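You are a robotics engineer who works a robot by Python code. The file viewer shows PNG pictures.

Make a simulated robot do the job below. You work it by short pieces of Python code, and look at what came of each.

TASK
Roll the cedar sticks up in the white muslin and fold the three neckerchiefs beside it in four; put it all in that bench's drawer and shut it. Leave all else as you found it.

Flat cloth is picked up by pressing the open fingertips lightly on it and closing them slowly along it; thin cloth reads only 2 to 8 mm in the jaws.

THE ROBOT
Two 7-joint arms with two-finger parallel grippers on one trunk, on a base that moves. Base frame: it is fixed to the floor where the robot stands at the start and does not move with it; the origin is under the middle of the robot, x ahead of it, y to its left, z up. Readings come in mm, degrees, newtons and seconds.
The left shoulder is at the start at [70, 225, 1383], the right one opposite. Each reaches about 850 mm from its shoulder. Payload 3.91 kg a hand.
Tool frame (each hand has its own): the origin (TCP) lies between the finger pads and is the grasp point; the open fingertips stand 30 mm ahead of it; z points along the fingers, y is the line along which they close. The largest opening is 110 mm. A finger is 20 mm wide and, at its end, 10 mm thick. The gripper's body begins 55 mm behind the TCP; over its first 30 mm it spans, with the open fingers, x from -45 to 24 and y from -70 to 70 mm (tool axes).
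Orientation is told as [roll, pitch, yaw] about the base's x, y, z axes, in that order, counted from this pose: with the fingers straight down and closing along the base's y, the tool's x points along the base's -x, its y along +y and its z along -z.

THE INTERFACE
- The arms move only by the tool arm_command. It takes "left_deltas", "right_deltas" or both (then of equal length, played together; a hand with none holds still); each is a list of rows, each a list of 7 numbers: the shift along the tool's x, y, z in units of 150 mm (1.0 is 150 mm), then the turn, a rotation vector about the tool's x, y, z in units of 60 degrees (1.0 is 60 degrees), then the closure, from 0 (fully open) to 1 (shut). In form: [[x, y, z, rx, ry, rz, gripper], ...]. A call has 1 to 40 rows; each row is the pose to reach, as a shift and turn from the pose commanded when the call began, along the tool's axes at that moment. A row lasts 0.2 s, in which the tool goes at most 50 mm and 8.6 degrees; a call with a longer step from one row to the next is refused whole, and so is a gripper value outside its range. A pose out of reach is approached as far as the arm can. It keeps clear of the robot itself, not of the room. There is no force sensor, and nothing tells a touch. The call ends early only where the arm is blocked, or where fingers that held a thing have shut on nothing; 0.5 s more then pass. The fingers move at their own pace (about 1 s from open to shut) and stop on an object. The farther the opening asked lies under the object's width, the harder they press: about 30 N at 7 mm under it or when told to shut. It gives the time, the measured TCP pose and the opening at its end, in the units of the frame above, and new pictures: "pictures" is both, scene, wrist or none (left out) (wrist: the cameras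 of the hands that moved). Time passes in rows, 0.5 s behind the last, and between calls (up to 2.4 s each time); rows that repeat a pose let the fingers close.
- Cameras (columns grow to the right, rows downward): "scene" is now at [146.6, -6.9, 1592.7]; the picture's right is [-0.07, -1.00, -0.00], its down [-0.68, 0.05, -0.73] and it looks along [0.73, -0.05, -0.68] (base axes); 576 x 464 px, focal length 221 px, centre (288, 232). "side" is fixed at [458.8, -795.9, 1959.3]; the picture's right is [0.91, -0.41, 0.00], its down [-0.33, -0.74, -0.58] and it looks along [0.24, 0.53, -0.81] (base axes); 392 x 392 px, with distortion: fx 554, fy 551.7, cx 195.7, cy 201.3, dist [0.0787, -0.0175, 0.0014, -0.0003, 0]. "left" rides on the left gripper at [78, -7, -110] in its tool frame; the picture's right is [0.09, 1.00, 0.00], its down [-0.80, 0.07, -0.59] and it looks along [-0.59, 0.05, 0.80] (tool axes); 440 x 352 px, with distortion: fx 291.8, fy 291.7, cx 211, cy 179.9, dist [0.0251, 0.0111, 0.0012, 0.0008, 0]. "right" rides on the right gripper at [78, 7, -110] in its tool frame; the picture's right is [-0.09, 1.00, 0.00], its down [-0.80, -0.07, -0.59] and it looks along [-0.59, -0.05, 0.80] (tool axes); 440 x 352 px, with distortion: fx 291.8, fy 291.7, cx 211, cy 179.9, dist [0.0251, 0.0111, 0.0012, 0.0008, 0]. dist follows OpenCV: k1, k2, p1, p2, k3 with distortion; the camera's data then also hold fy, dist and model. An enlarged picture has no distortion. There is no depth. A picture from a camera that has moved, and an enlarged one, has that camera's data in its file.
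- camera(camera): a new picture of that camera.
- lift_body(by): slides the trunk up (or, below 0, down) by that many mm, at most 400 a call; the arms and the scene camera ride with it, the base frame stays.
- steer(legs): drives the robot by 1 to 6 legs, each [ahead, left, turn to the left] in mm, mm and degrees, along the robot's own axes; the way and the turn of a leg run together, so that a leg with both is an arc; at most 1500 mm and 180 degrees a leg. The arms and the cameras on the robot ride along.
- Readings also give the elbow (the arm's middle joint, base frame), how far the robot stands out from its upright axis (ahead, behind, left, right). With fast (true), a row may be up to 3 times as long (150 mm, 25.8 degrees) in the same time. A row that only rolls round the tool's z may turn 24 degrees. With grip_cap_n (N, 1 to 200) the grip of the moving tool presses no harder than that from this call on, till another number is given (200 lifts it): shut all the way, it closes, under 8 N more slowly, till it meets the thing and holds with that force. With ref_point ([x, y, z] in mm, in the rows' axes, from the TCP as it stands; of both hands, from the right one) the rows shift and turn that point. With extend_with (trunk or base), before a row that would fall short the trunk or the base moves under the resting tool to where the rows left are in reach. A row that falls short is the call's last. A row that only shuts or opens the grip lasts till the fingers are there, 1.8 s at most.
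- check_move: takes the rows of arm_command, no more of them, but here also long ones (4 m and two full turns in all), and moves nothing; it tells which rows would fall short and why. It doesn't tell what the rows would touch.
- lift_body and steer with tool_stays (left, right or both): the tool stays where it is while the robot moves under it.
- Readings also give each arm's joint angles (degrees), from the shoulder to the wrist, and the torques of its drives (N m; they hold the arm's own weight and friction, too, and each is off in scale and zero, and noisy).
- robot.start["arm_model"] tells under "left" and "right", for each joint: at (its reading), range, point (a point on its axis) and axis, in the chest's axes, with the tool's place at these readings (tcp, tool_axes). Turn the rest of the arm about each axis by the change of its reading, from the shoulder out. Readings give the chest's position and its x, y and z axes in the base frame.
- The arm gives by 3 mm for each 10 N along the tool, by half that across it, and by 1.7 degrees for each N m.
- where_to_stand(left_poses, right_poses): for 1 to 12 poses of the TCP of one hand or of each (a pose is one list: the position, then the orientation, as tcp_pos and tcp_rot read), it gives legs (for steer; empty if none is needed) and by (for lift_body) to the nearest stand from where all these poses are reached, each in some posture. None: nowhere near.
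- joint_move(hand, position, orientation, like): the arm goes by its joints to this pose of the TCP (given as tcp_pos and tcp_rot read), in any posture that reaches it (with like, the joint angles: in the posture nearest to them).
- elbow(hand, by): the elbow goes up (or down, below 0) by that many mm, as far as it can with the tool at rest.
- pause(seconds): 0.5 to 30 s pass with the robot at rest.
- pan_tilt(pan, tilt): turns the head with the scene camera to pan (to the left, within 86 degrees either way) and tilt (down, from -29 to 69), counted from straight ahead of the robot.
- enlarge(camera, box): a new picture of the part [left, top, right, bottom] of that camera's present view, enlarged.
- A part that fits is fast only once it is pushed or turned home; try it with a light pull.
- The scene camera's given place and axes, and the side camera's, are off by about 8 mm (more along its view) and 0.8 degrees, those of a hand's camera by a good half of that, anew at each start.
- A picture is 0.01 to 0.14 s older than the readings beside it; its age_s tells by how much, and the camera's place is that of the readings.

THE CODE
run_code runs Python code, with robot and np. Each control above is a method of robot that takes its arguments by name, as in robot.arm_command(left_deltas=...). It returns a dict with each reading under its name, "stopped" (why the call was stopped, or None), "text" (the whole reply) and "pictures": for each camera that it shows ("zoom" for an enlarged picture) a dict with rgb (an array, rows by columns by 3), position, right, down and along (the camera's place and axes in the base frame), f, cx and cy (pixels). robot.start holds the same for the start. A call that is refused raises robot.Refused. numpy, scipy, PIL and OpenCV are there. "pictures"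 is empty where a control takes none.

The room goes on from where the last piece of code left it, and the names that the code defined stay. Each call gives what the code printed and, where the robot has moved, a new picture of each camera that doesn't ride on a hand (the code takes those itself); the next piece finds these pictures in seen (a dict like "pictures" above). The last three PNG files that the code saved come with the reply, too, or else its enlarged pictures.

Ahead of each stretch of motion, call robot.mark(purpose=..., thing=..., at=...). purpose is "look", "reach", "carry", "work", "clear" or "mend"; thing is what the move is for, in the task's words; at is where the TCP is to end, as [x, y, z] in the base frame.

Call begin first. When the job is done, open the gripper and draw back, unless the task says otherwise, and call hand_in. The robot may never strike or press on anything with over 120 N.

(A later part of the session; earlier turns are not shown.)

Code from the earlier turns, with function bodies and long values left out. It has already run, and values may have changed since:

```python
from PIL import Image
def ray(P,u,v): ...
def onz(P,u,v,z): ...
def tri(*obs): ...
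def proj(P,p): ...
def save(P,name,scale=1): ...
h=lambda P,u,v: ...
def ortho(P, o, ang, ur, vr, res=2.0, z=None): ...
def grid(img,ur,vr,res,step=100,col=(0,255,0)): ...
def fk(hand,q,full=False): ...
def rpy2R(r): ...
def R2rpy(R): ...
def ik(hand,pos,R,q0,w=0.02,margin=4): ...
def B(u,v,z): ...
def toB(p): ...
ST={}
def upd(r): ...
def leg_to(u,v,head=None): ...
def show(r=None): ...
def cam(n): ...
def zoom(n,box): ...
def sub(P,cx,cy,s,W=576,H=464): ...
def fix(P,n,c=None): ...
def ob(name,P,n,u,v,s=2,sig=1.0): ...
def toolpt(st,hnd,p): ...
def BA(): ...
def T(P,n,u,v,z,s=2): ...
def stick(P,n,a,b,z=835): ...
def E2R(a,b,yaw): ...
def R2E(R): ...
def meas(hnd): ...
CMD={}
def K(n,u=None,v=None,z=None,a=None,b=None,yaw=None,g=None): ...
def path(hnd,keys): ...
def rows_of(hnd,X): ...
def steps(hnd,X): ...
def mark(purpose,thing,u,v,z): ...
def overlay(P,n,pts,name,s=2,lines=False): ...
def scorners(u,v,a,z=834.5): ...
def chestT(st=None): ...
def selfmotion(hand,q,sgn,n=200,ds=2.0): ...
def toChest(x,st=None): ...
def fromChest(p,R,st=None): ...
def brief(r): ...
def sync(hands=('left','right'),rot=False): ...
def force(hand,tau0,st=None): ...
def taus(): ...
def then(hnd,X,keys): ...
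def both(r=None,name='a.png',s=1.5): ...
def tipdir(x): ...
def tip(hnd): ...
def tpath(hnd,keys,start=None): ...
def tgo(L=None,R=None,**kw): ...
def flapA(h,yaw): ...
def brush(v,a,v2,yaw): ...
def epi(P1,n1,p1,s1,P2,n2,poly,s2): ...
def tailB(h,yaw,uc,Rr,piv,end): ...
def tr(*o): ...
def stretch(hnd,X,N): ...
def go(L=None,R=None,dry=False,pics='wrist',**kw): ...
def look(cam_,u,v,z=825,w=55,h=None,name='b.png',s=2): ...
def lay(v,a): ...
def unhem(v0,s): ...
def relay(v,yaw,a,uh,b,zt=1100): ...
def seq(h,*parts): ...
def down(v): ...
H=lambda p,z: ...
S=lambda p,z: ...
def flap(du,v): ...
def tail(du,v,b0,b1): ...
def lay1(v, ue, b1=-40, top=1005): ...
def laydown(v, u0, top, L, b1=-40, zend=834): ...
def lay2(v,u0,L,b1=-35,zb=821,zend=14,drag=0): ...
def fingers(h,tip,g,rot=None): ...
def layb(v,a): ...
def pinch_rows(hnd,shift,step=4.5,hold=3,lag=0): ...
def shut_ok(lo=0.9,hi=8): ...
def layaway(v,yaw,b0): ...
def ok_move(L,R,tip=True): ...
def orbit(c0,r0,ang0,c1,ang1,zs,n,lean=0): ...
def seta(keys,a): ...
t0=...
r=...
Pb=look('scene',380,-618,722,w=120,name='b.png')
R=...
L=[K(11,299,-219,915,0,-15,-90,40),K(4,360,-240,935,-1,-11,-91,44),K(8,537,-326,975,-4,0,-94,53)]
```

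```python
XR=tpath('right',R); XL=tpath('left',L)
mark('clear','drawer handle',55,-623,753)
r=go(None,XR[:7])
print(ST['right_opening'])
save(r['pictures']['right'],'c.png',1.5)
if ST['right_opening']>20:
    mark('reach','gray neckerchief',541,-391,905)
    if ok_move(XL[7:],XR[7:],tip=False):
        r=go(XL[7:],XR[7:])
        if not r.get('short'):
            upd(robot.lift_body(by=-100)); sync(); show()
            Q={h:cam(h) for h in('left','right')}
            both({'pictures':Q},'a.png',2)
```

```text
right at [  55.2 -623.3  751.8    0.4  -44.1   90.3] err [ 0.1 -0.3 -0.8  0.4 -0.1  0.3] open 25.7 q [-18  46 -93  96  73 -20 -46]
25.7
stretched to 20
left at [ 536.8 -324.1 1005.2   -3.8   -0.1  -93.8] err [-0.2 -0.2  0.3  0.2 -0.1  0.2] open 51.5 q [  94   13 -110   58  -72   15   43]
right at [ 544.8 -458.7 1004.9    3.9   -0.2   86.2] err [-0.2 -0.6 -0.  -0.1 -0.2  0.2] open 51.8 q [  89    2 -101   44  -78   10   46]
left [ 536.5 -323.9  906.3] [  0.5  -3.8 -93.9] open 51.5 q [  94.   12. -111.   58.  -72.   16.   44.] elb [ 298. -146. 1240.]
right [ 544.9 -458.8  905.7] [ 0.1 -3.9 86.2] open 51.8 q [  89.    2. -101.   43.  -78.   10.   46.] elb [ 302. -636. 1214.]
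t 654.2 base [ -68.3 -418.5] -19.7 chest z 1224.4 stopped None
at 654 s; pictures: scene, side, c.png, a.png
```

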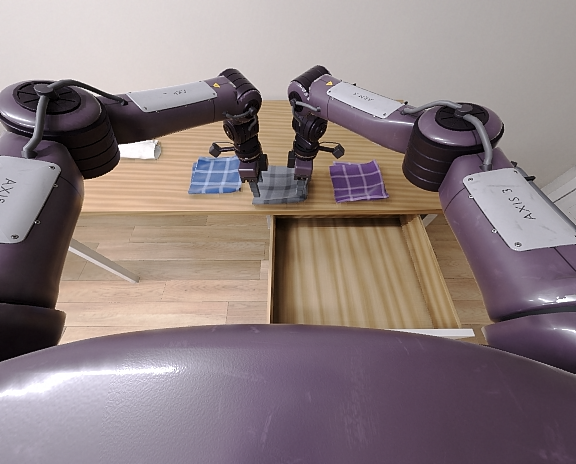

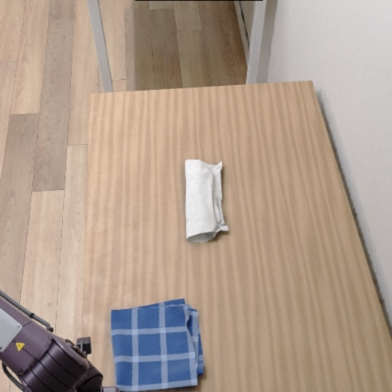

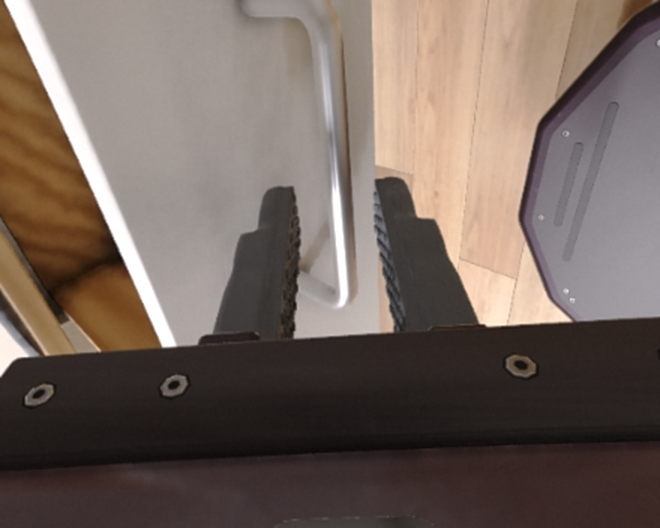

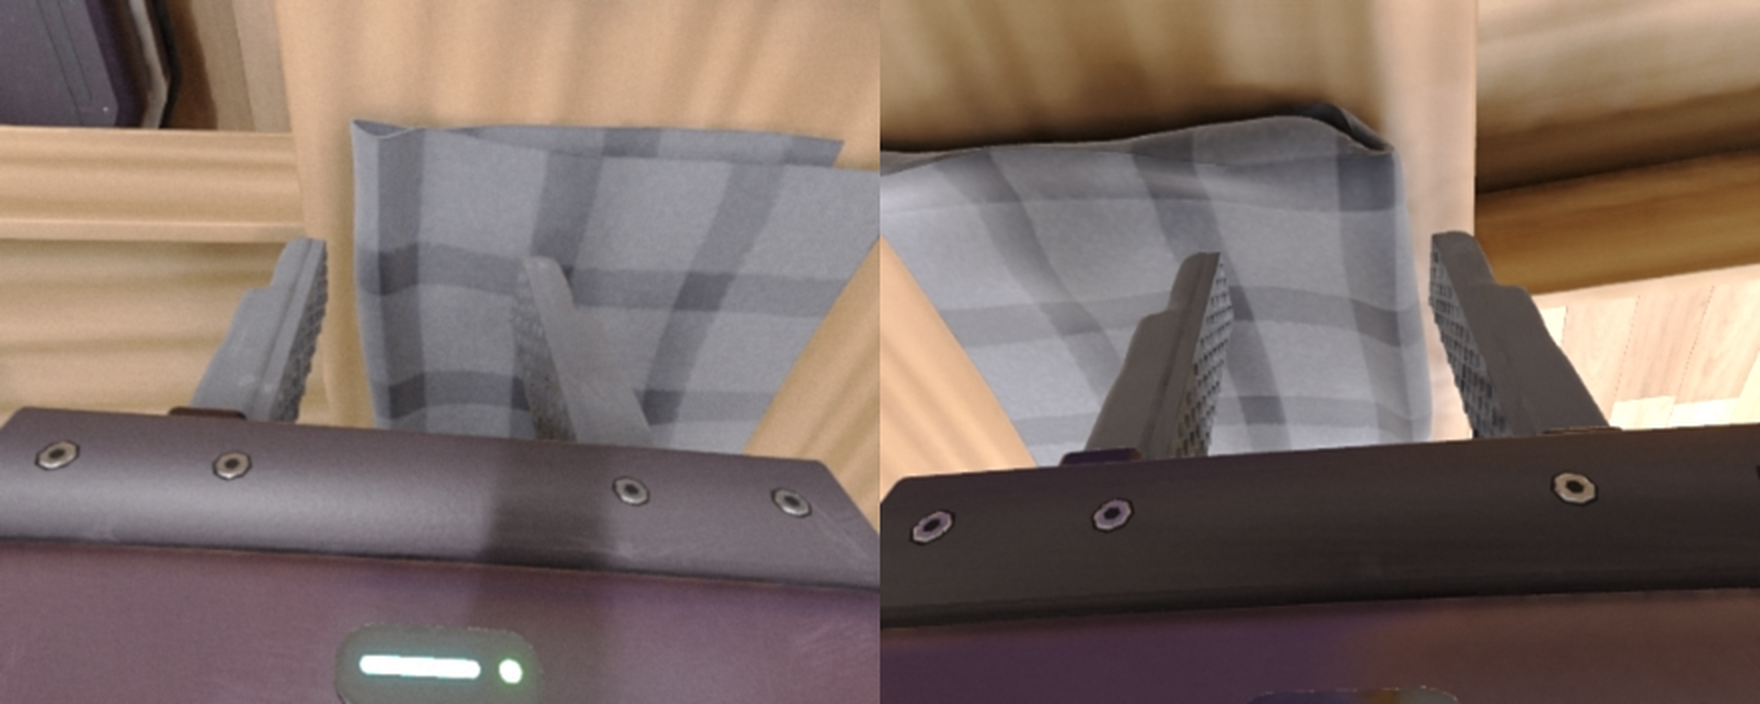

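```python
for p in [(353,122),(354,200),(357,280),(375,420),(842,142),(838,167),(415,128)]: print('L',p,T(Q['left'],'left',*p,826))
for p in [(1392,152),(1397,200),(1410,260),(1430,400),(1325,103),(1280,117),(1180,130),(1050,148),(890,152)]: print('R',p,T(Q['right'],'right',p[0]-880,p[1],828))
print('edge',T(Q['left'],'left',277,5,820),T(Q['left'],'left',305,230,820),T(Q['right'],'right',1476-880,20,820),T(Q['right'],'right',1475-880,240,820))
tl=(551,-326,822); trr=(558,-455,822)
overlay(Q['left'],'left',fingers('left',tl,52),'a.png'); overlay(Q['right'],'right',fingers('right',trr,52),'b.png')
save(np.hstack([np.array(Image.open('a.png')),np.array(Image.open('b.png'))]),'a.png')
Pc=look('scene',380,-618,722,w=125,name='b.png')
Pd=look('scene',560,-390,830,w=48,name='c.png')
```

```text
L (353, 122) [ 515.3 -301.2  826. ]
L (354, 200) [ 514.2 -327.   826. ]
L (357, 280) [ 513.6 -358.9  826. ]
L (375, 420) [ 518.1 -434.4  826. ]
L (842, 142) [ 669.2 -305.4  826. ]
L (838, 167) [ 671.9 -313.4  826. ]
L (415, 128) [ 534.6 -302.6  826. ]
R (1392, 152) [ 522.4 -468.   828. ]
R (1397, 200) [ 521.7 -452.2  828. ]
R (1410, 260) [ 518.4 -429.2  828. ]
R (1430, 400) [ 512.8 -359.5  828. ]
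R (1325, 103) [ 540.7 -485.4  828. ]
R (1280, 117) [ 554.2 -483.7  828. ]
R (1180, 130) [ 584.3 -484.7  828. ]
R (1050, 148) [ 624.6 -485.5  828. ]
R (890, 152) [ 672.3 -491.4  828. ]
edge [ 495.  -271.6  820. ] [ 495.1 -341.7  820. ] [ 496.8 -497.7  820. ] [ 494.6 -428.7  820. ]
at 654 s; pictures: a.png, b.png, c.png
```

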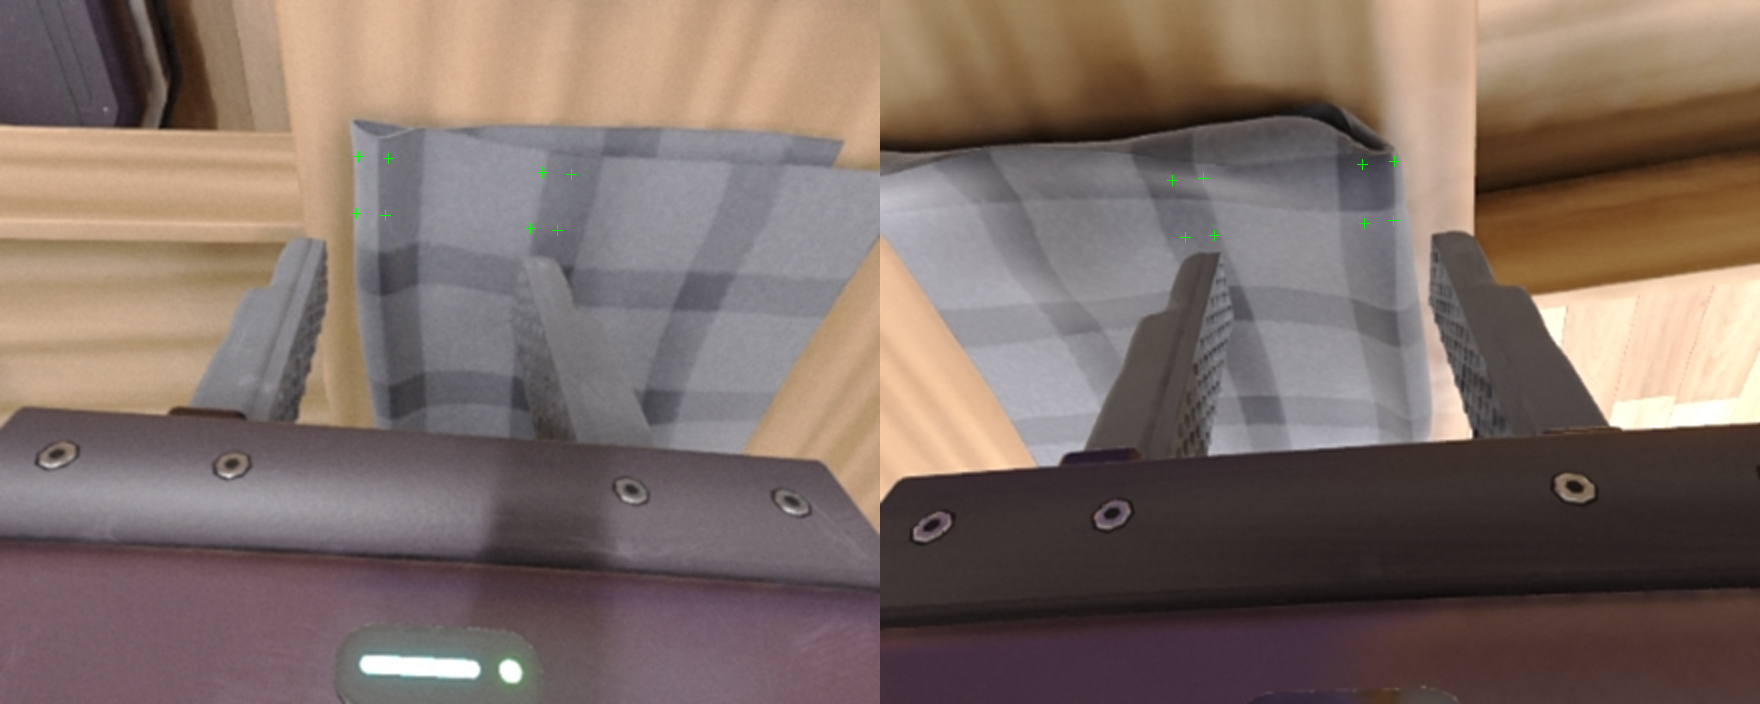

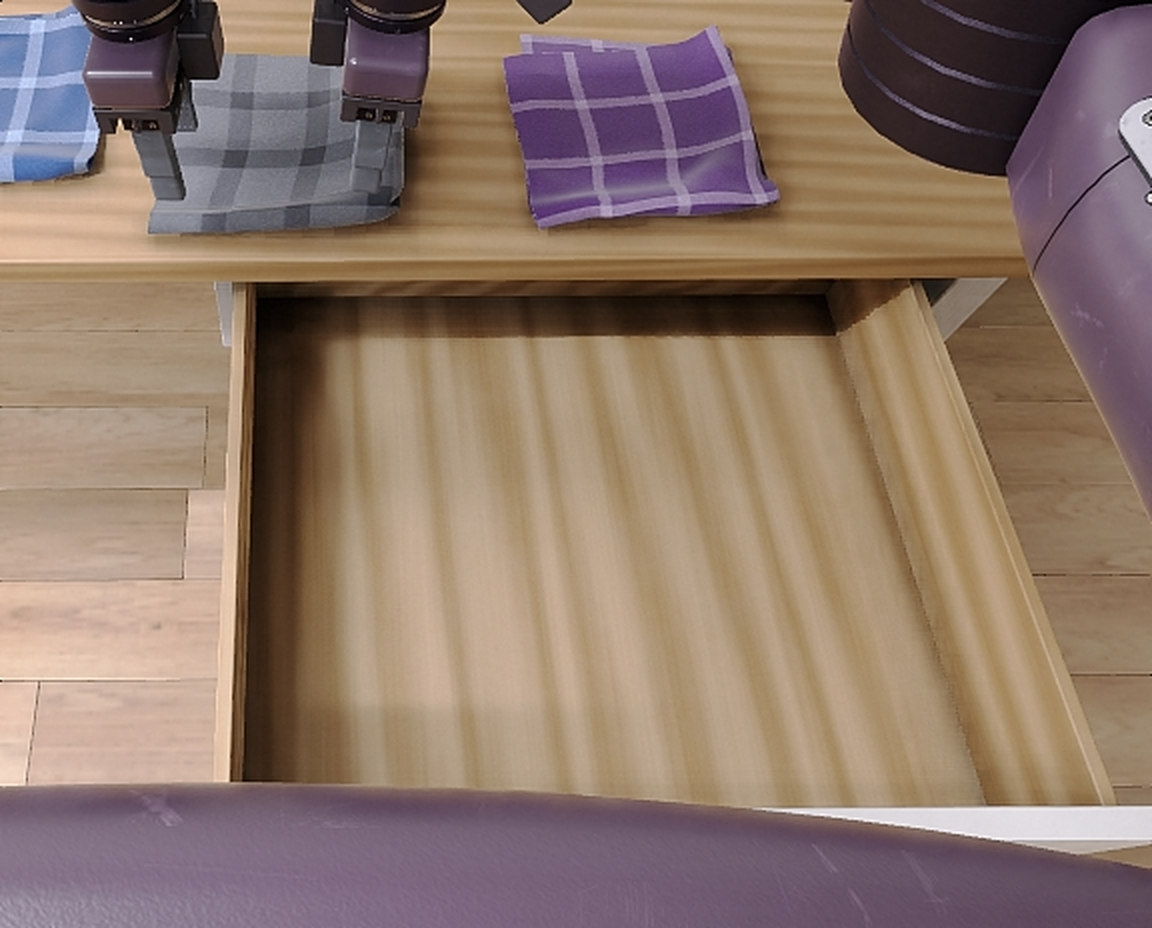

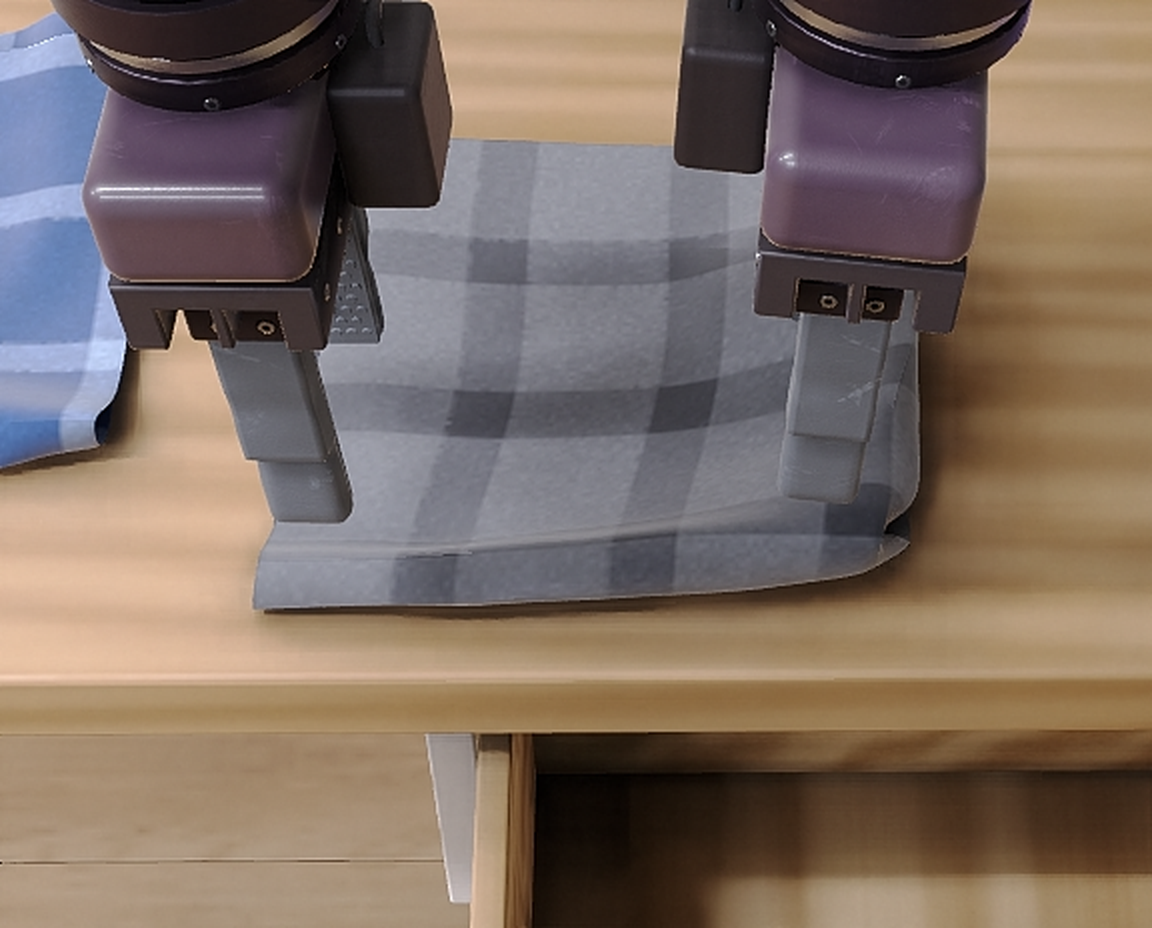

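```python
for z in (660,666,672,678):
    print(z,'floor R',T(Pc,'scene',826,295,z),T(Pc,'scene',985,804,z),'floor L',T(Pc,'scene',257,297,z),T(Pc,'scene',247,780,z))
for z in (765,772,778,785):
    print(z,'top R in',T(Pc,'scene',912,281,z),T(Pc,'scene',1103,803,z),'out',T(Pc,'scene',1115,803,z),'top L in',T(Pc,'scene',245,283,z),T(Pc,'scene',229,781,z),'out',T(Pc,'scene',214,781,z))
print(tr((Pc,'scene',838,334,2),(Pb,'scene',827,337,2)))
print('front panel',T(Pc,'scene',1000,806,785),T(Pc,'scene',1000,842,785))
for z in (765,772,778,785): print(T(Q['left'],'left',100,130,z),T(Q['left'],'left',100,165,z),T(Q['left'],'left',100,225,z),T(Q['left'],'left',100,240,z))
```

```text
660 floor R [ 577.7 -876.2  660. ] [ 156.6 -879.2  660. ] floor L [ 572.4 -366.9  660. ] [ 168.2 -374.6  660. ]
666 floor R [ 573.5 -872.6  666. ] [ 155.8 -875.5  666. ] floor L [ 568.3 -367.3  666. ] [ 167.3 -375.   666. ]
672 floor R [ 569.4 -869.   672. ] [ 155.  -871.9  672. ] floor L [ 564.2 -367.8  672. ] [ 166.5 -375.4  672. ]
678 floor R [ 565.2 -865.4  678. ] [ 154.2 -868.2  678. ] floor L [ 560.1 -368.2  678. ] [ 165.6 -375.7  678. ]
765 top R in [ 518.6 -883.   765. ] [ 143.7 -885.   765. ] out [ 143.8 -892.   765. ] top L in [ 513.6 -364.9  765. ] [ 152.  -370.7  765. ] out [ 152.  -361.7  765. ]
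772 top R in [ 513.6 -878.   772. ] [ 142.8 -880.   772. ] out [ 142.8 -886.9  772. ] top L in [ 508.6 -365.6  772. ] [ 151.  -371.2  772. ] out [ 150.9 -362.4  772. ]
778 top R in [ 509.3 -873.8  778. ] [ 142.  -875.7  778. ] out [ 142.  -882.6  778. ] top L in [ 504.4 -366.1  778. ] [ 150.1 -371.7  778. ] out [ 150.1 -363.   778. ]
785 top R in [ 504.3 -868.8  785. ] [ 141.  -870.7  785. ] out [ 141.1 -877.5  785. ] top L in [ 499.4 -366.7  785. ] [ 149.1 -372.3  785. ] out [ 149.  -363.6  785. ]
(array([ 527.8, -869.2,  672.7]), array([0.7, 0.7]))
front panel [ 139.  -811.6  785. ] [ 120.4 -805.3  785. ]
[ 404.7 -327.3  765. ] [ 399.7 -342.1  765. ] [ 390.2 -370.5  765. ] [ 387.6 -378.3  765. ]
[ 408.4 -324.9  772. ] [ 403.5 -339.2  772. ] [ 394.3 -366.8  772. ] [ 391.8 -374.3  772. ]
[ 411.5 -322.7  778. ] [ 406.8 -336.8  778. ] [ 397.8 -363.6  778. ] [ 395.3 -371.   778. ]
[ 415.2 -320.3  785. ] [ 410.6 -333.9  785. ] [ 401.8 -359.9  785. ] [ 399.5 -367.1  785. ]
at 654 s; pictures: none, as the robot has not moved
```

```python
mark('reach','gray neckerchief',554,-386,852)
L=[K(3,551,-330,836,-4,0,-93.5,53),K(2,551,-330,822.3)]
R=[K(3,557,-444,836,4,0,86.5,53),K(2,557,-444,822.3)]
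if ok_move(L,R):
    r=tgo(L,R); both(r,'a.png',2)
```

```text
left at [ 551.4 -328.2  853.9   -3.9   -0.3  -93.4] err [ 0.4 -0.3  1.7  0.1 -0.3  0.1] open 51.5 q [  88    6 -115   45  -67   18   40]
right at [ 558.1 -445.   853.8    3.9   -0.3   86.2] err [ 1.1  1.1  1.6 -0.1 -0.3 -0.3] open 51.8 q [  84   -9 -116   26  -70   23   44]
at 656 s; pictures: scene, side, a.png
```

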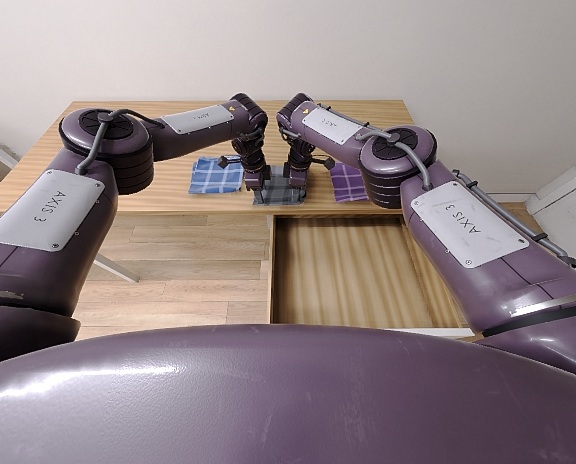

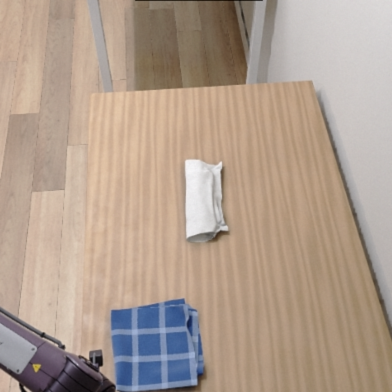

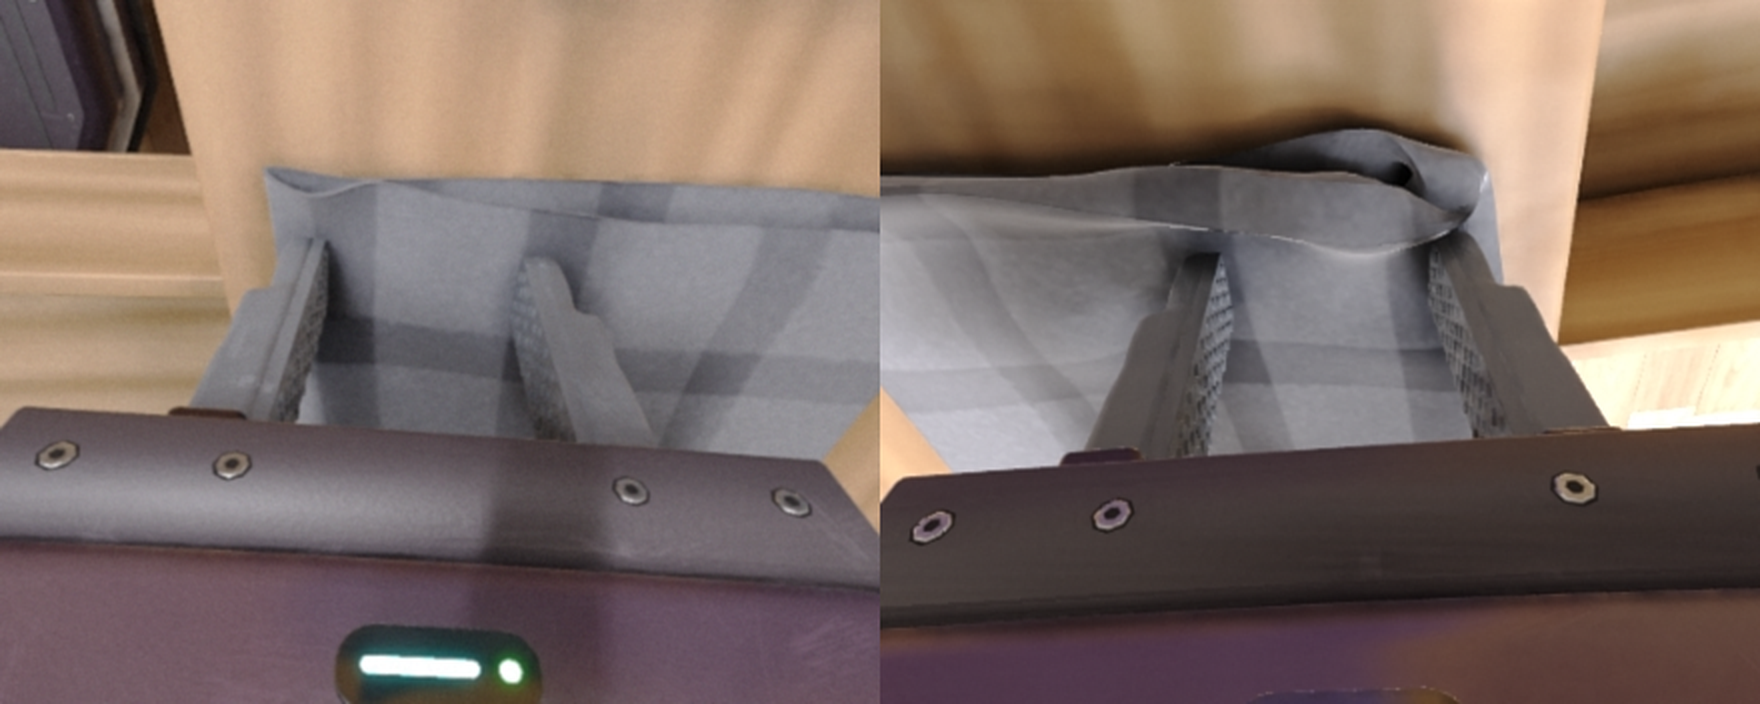

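```python
mark('work','gray neckerchief',554,-386,852)
XL=pinch_rows('left',(0,0),step=4); XR=pinch_rows('right',(-1,0),step=4)
if ok_move(XL,XR,tip=False):
    r=go(XL,XR); shut_ok(3,14); both(None,'a.png',2)
    Pd=look('scene',560,-390,830,w=48,name='c.png')
```

```text
left at [ 552.  -328.2  854.6   -4.6   -0.1  -93.5] err [ 1.  -0.3  2.4 -0.6 -0.1  0. ] open 7.9 q [  88    6 -114   45  -67   19   40]
right at [ 557.4 -443.8  855.1    4.     0.3   86.6] err [1.4 2.3 2.9 0.  0.3 0.1] open 5.9 q [  84  -11 -117   23  -71   24   43]
jaws [7.9, 5.9]
at 665 s; pictures: scene, side, a.png, c.png
```

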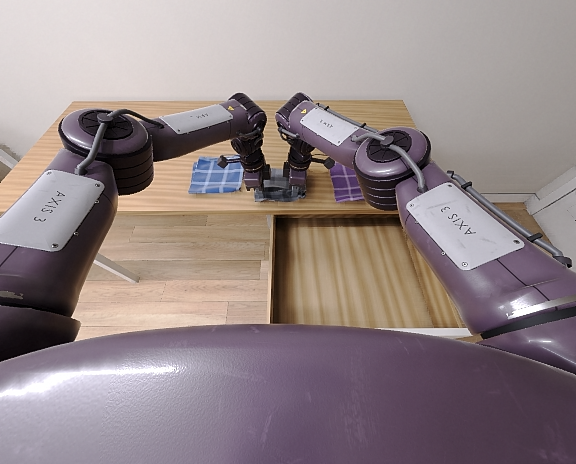

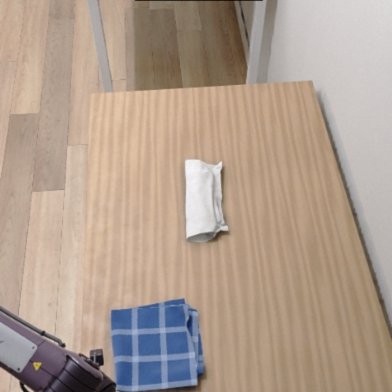

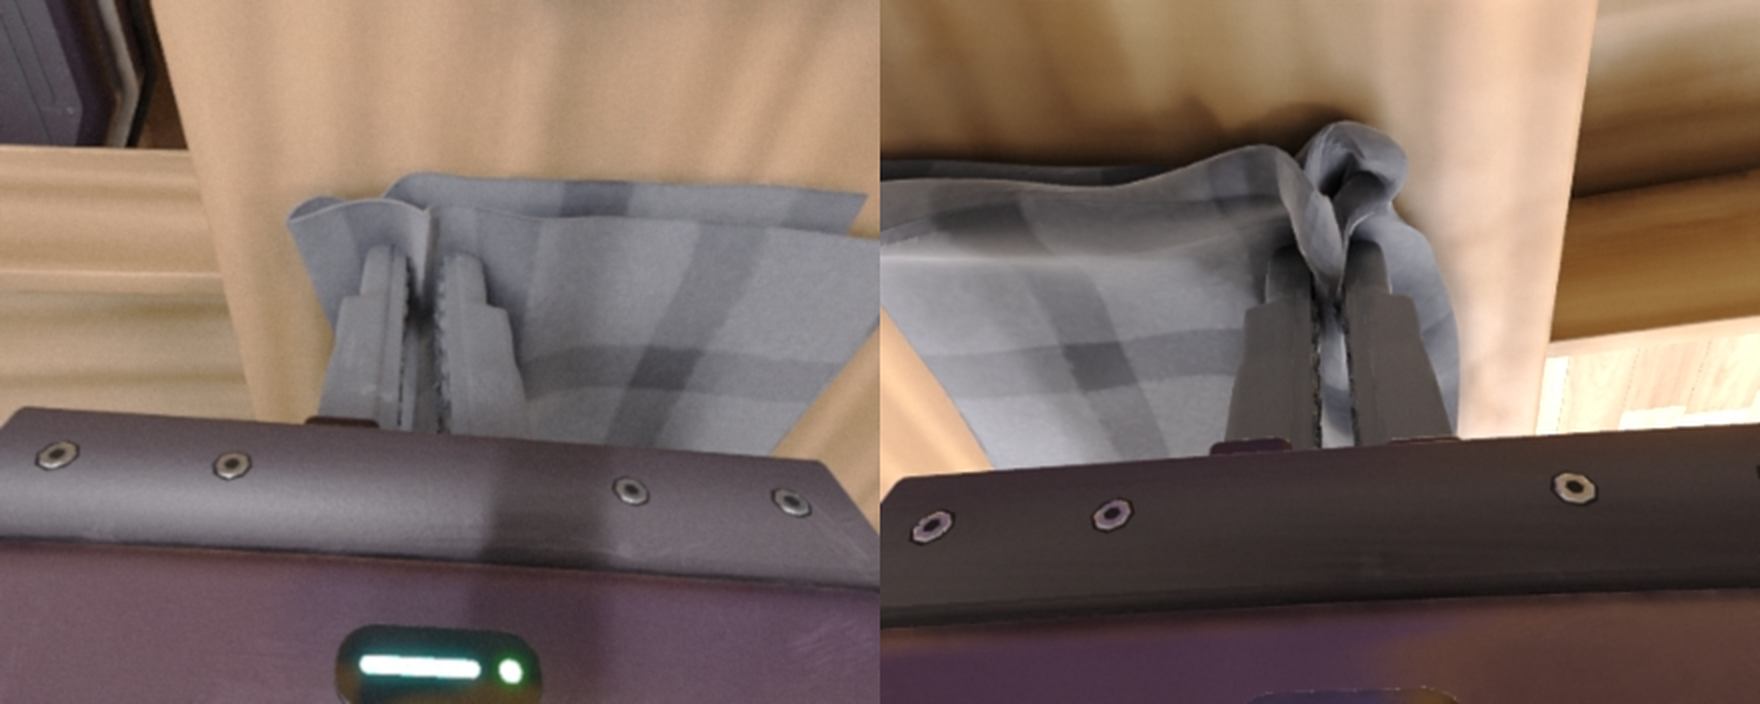

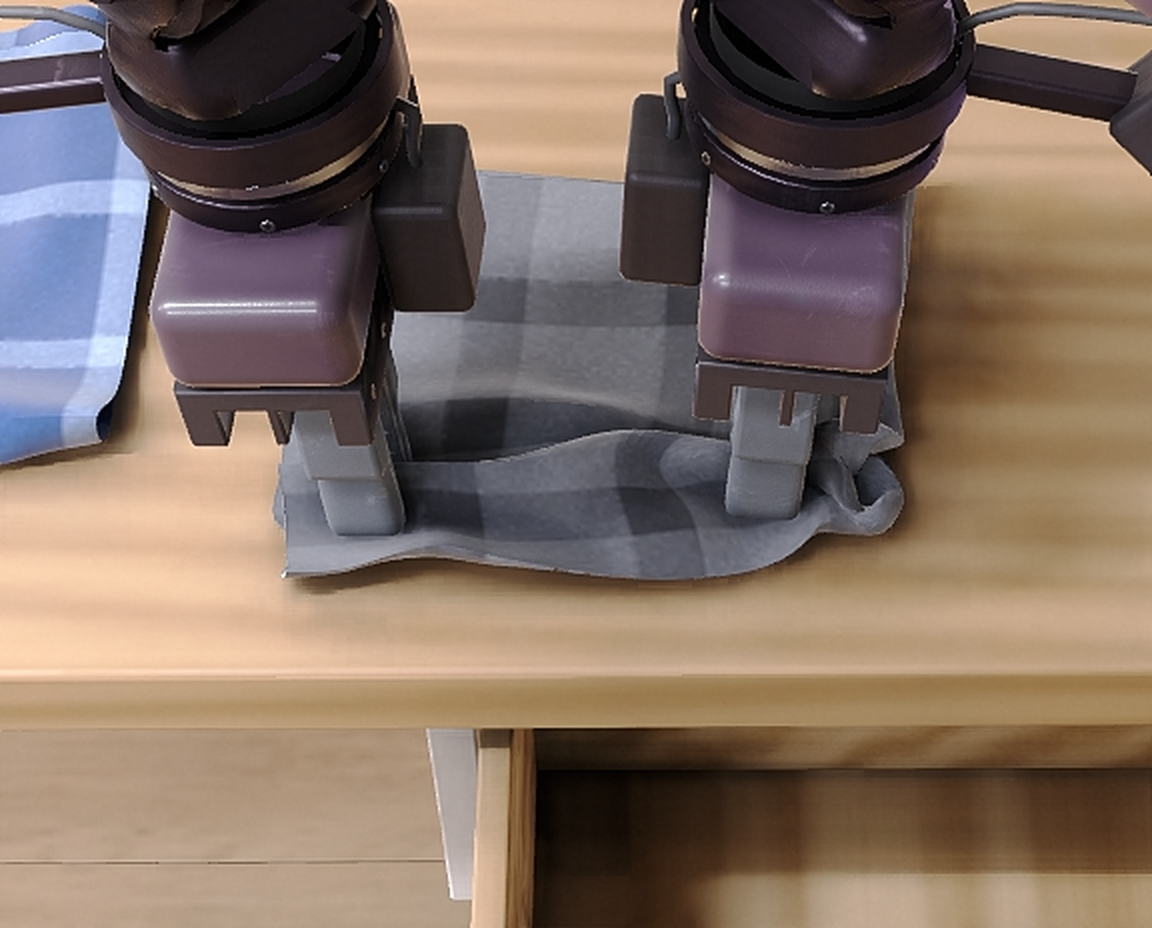

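```python
mark('carry','gray neckerchief',550,-386,900)
L=[K(4,548,-330,870)]; R=[K(4,552,-443,870)]
if ok_move(L,R):
    r=tgo(L,R); both(r,'a.png',2); shut_ok(3,14)
    Pd=look('scene',560,-390,850,w=48,name='c.png')
    look('side',560,-330,850,w=50,name='b.png')
```

```text
left at [ 548.9 -328.1  898.9   -4.1    0.1  -93.5] err [ 0.9 -0.2 -1.  -0.1  0.1  0. ] open 7.6 q [  93    9 -112   51  -72   18   41]
right at [ 552.5 -445.   899.2    3.9    0.    86.3] err [ 0.5  0.1 -0.7 -0.1  0.  -0.2] open 5.0 q [  91   -4 -112   38  -74   20   48]
jaws [7.6, 5.0]
at 666 s; pictures: scene, side, a.png, c.png, b.png
```

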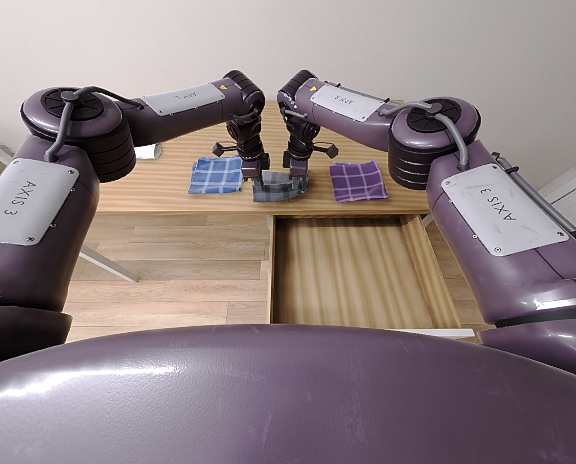

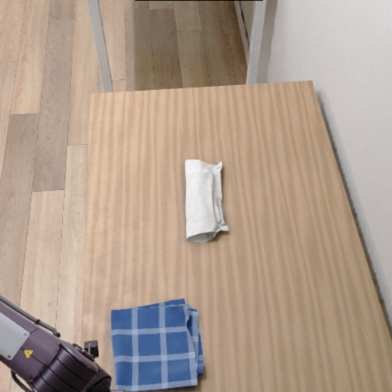

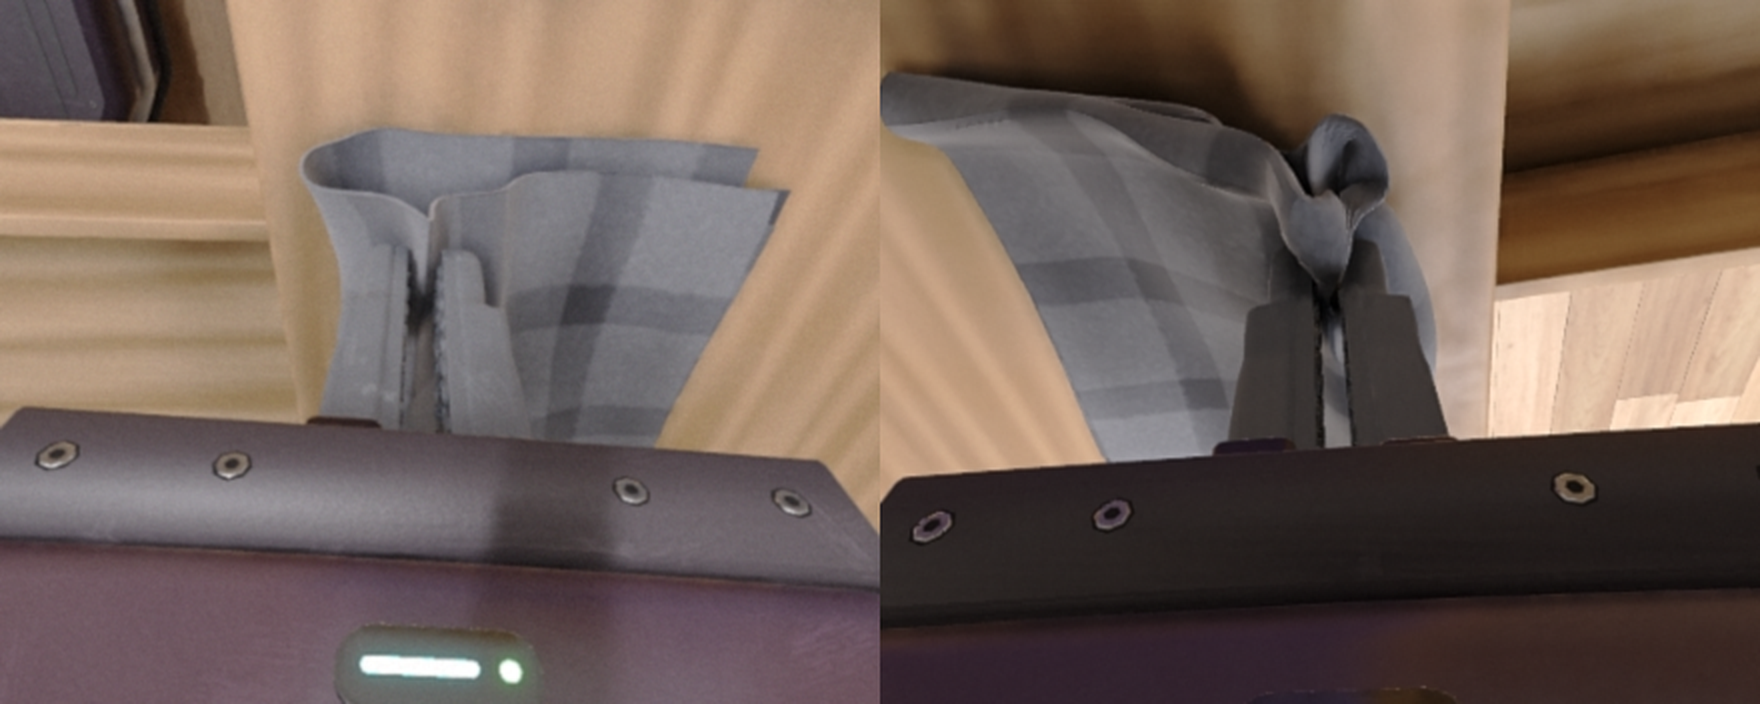

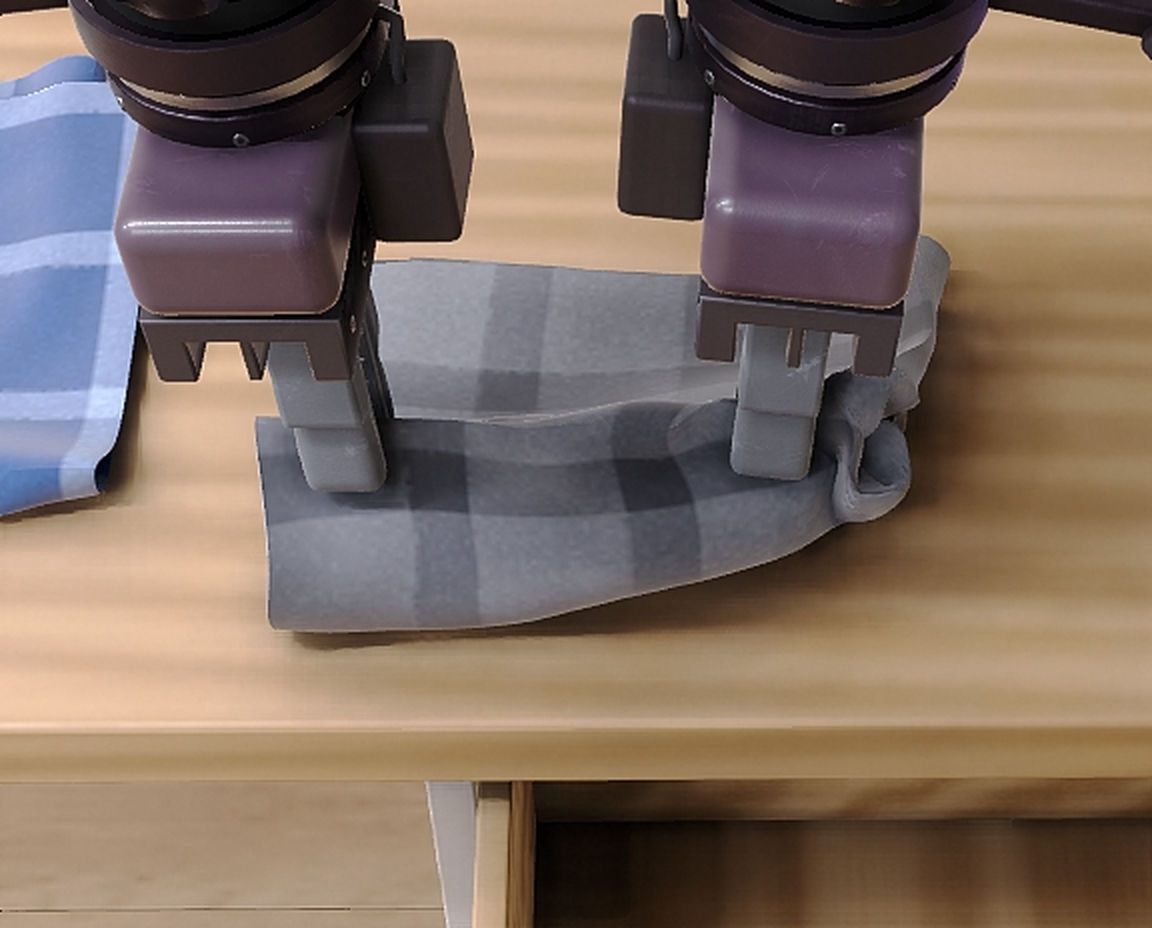

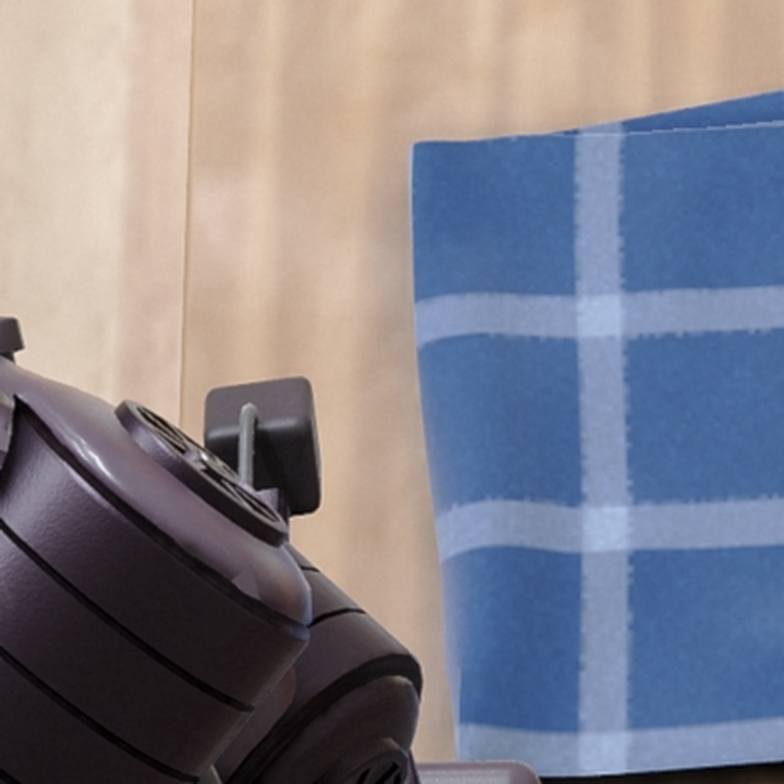

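```python
Q={h:cam(h) for h in('left','right')}
for p in [(758,149),(789,192),(390,129)]: print('L',p,T(Q['left'],'left',*p,823))
for p in [(895,72),(1200,112),(945,150)]: print('R',p,T(Q['right'],'right',p[0]-880,p[1],828))
Z1=zoom('left',[130,40,400,200]); save(Z1,'a.png',2)
Z2=zoom('right',[0,10,300,190]); save(Z2,'b.png',2)
```

```text
L (758, 149) [ 653.1 -309.8  823. ]
L (789, 192) [ 668.8 -323.5  823. ]
L (390, 129) [ 538.8 -306.2  823. ]
R (895, 72) [ 660.2 -498.4  828. ]
R (1200, 112) [ 583.2 -476.7  828. ]
R (945, 150) [ 658.9 -477.4  828. ]
at 666 s; pictures: a.png, b.png
```

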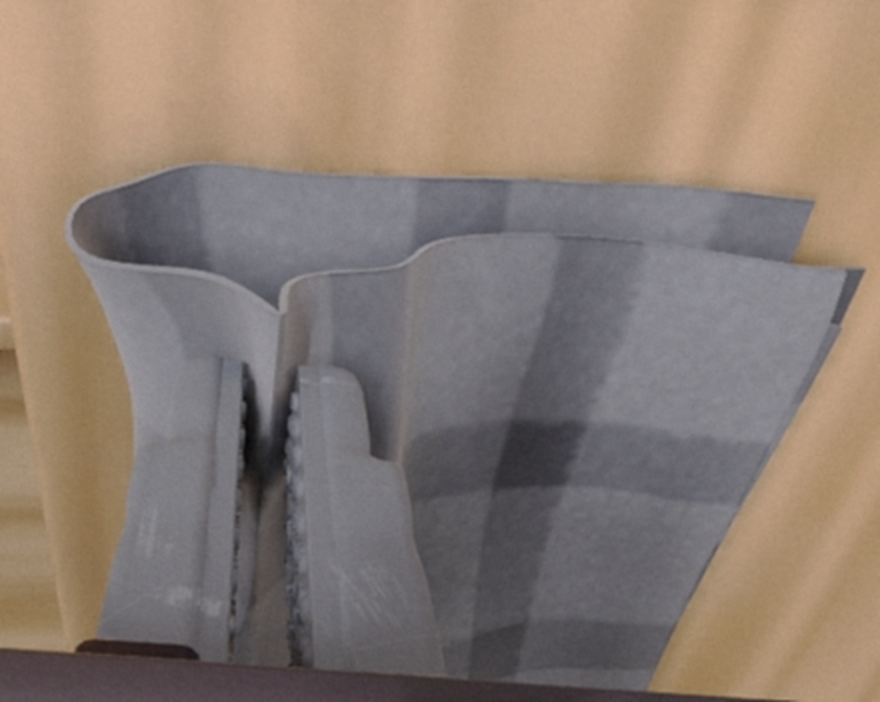

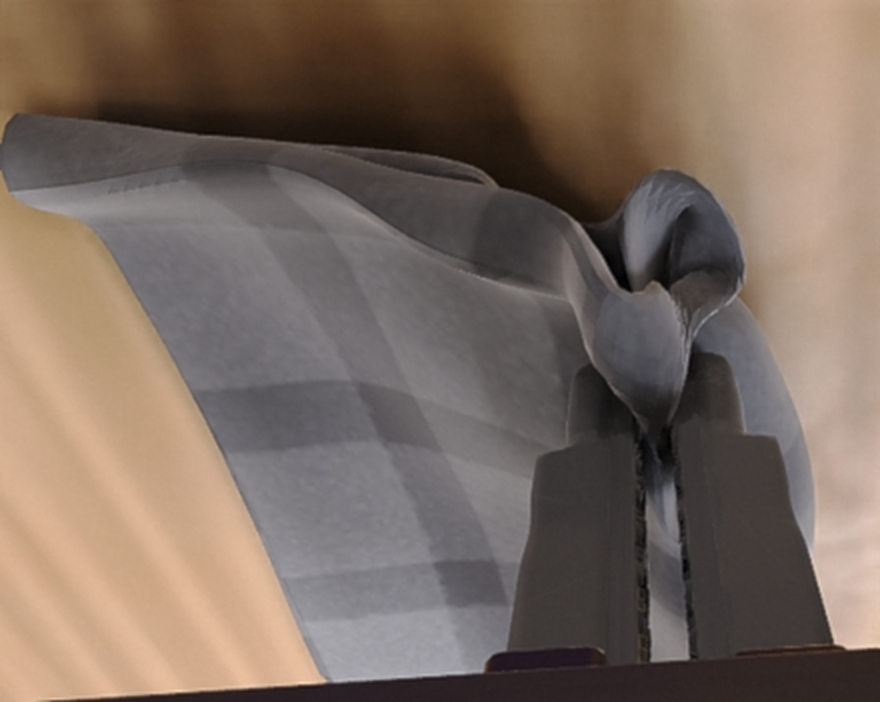

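```python
mark('mend','gray neckerchief',512,-386,852)
L=[K(2,541,-330,846),K(2,535,-330,822.8),K(1,535,-330,822.5,g=12),K(7,513,-330,822.5,g=52)]
R=[K(2,545,-443,846),K(2,539,-443,822.8),K(1,539,-443,822.5,g=12),K(7,517,-443,822.5,g=52)]
if ok_move(L,R):
    r=tgo(L,R); Q=r['pictures']; both(r,'a.png',2)
    Pd=look('scene',560,-390,830,w=48,name='c.png')
```

```text
left at [ 513.7 -327.8  853.6   -4.    -0.2  -93.4] err [ 0.7  0.1  1.2 -0.  -0.2  0.1] open 50.5 q [  88   15 -110   62  -68   10   46]
right at [ 517.6 -444.7  853.7    3.9   -0.6   86.3] err [ 0.6  0.4  1.3 -0.1 -0.6 -0.2] open 50.8 q [  86    4 -108   52  -70   10   54]
at 674 s; pictures: scene, side, a.png, c.png
```

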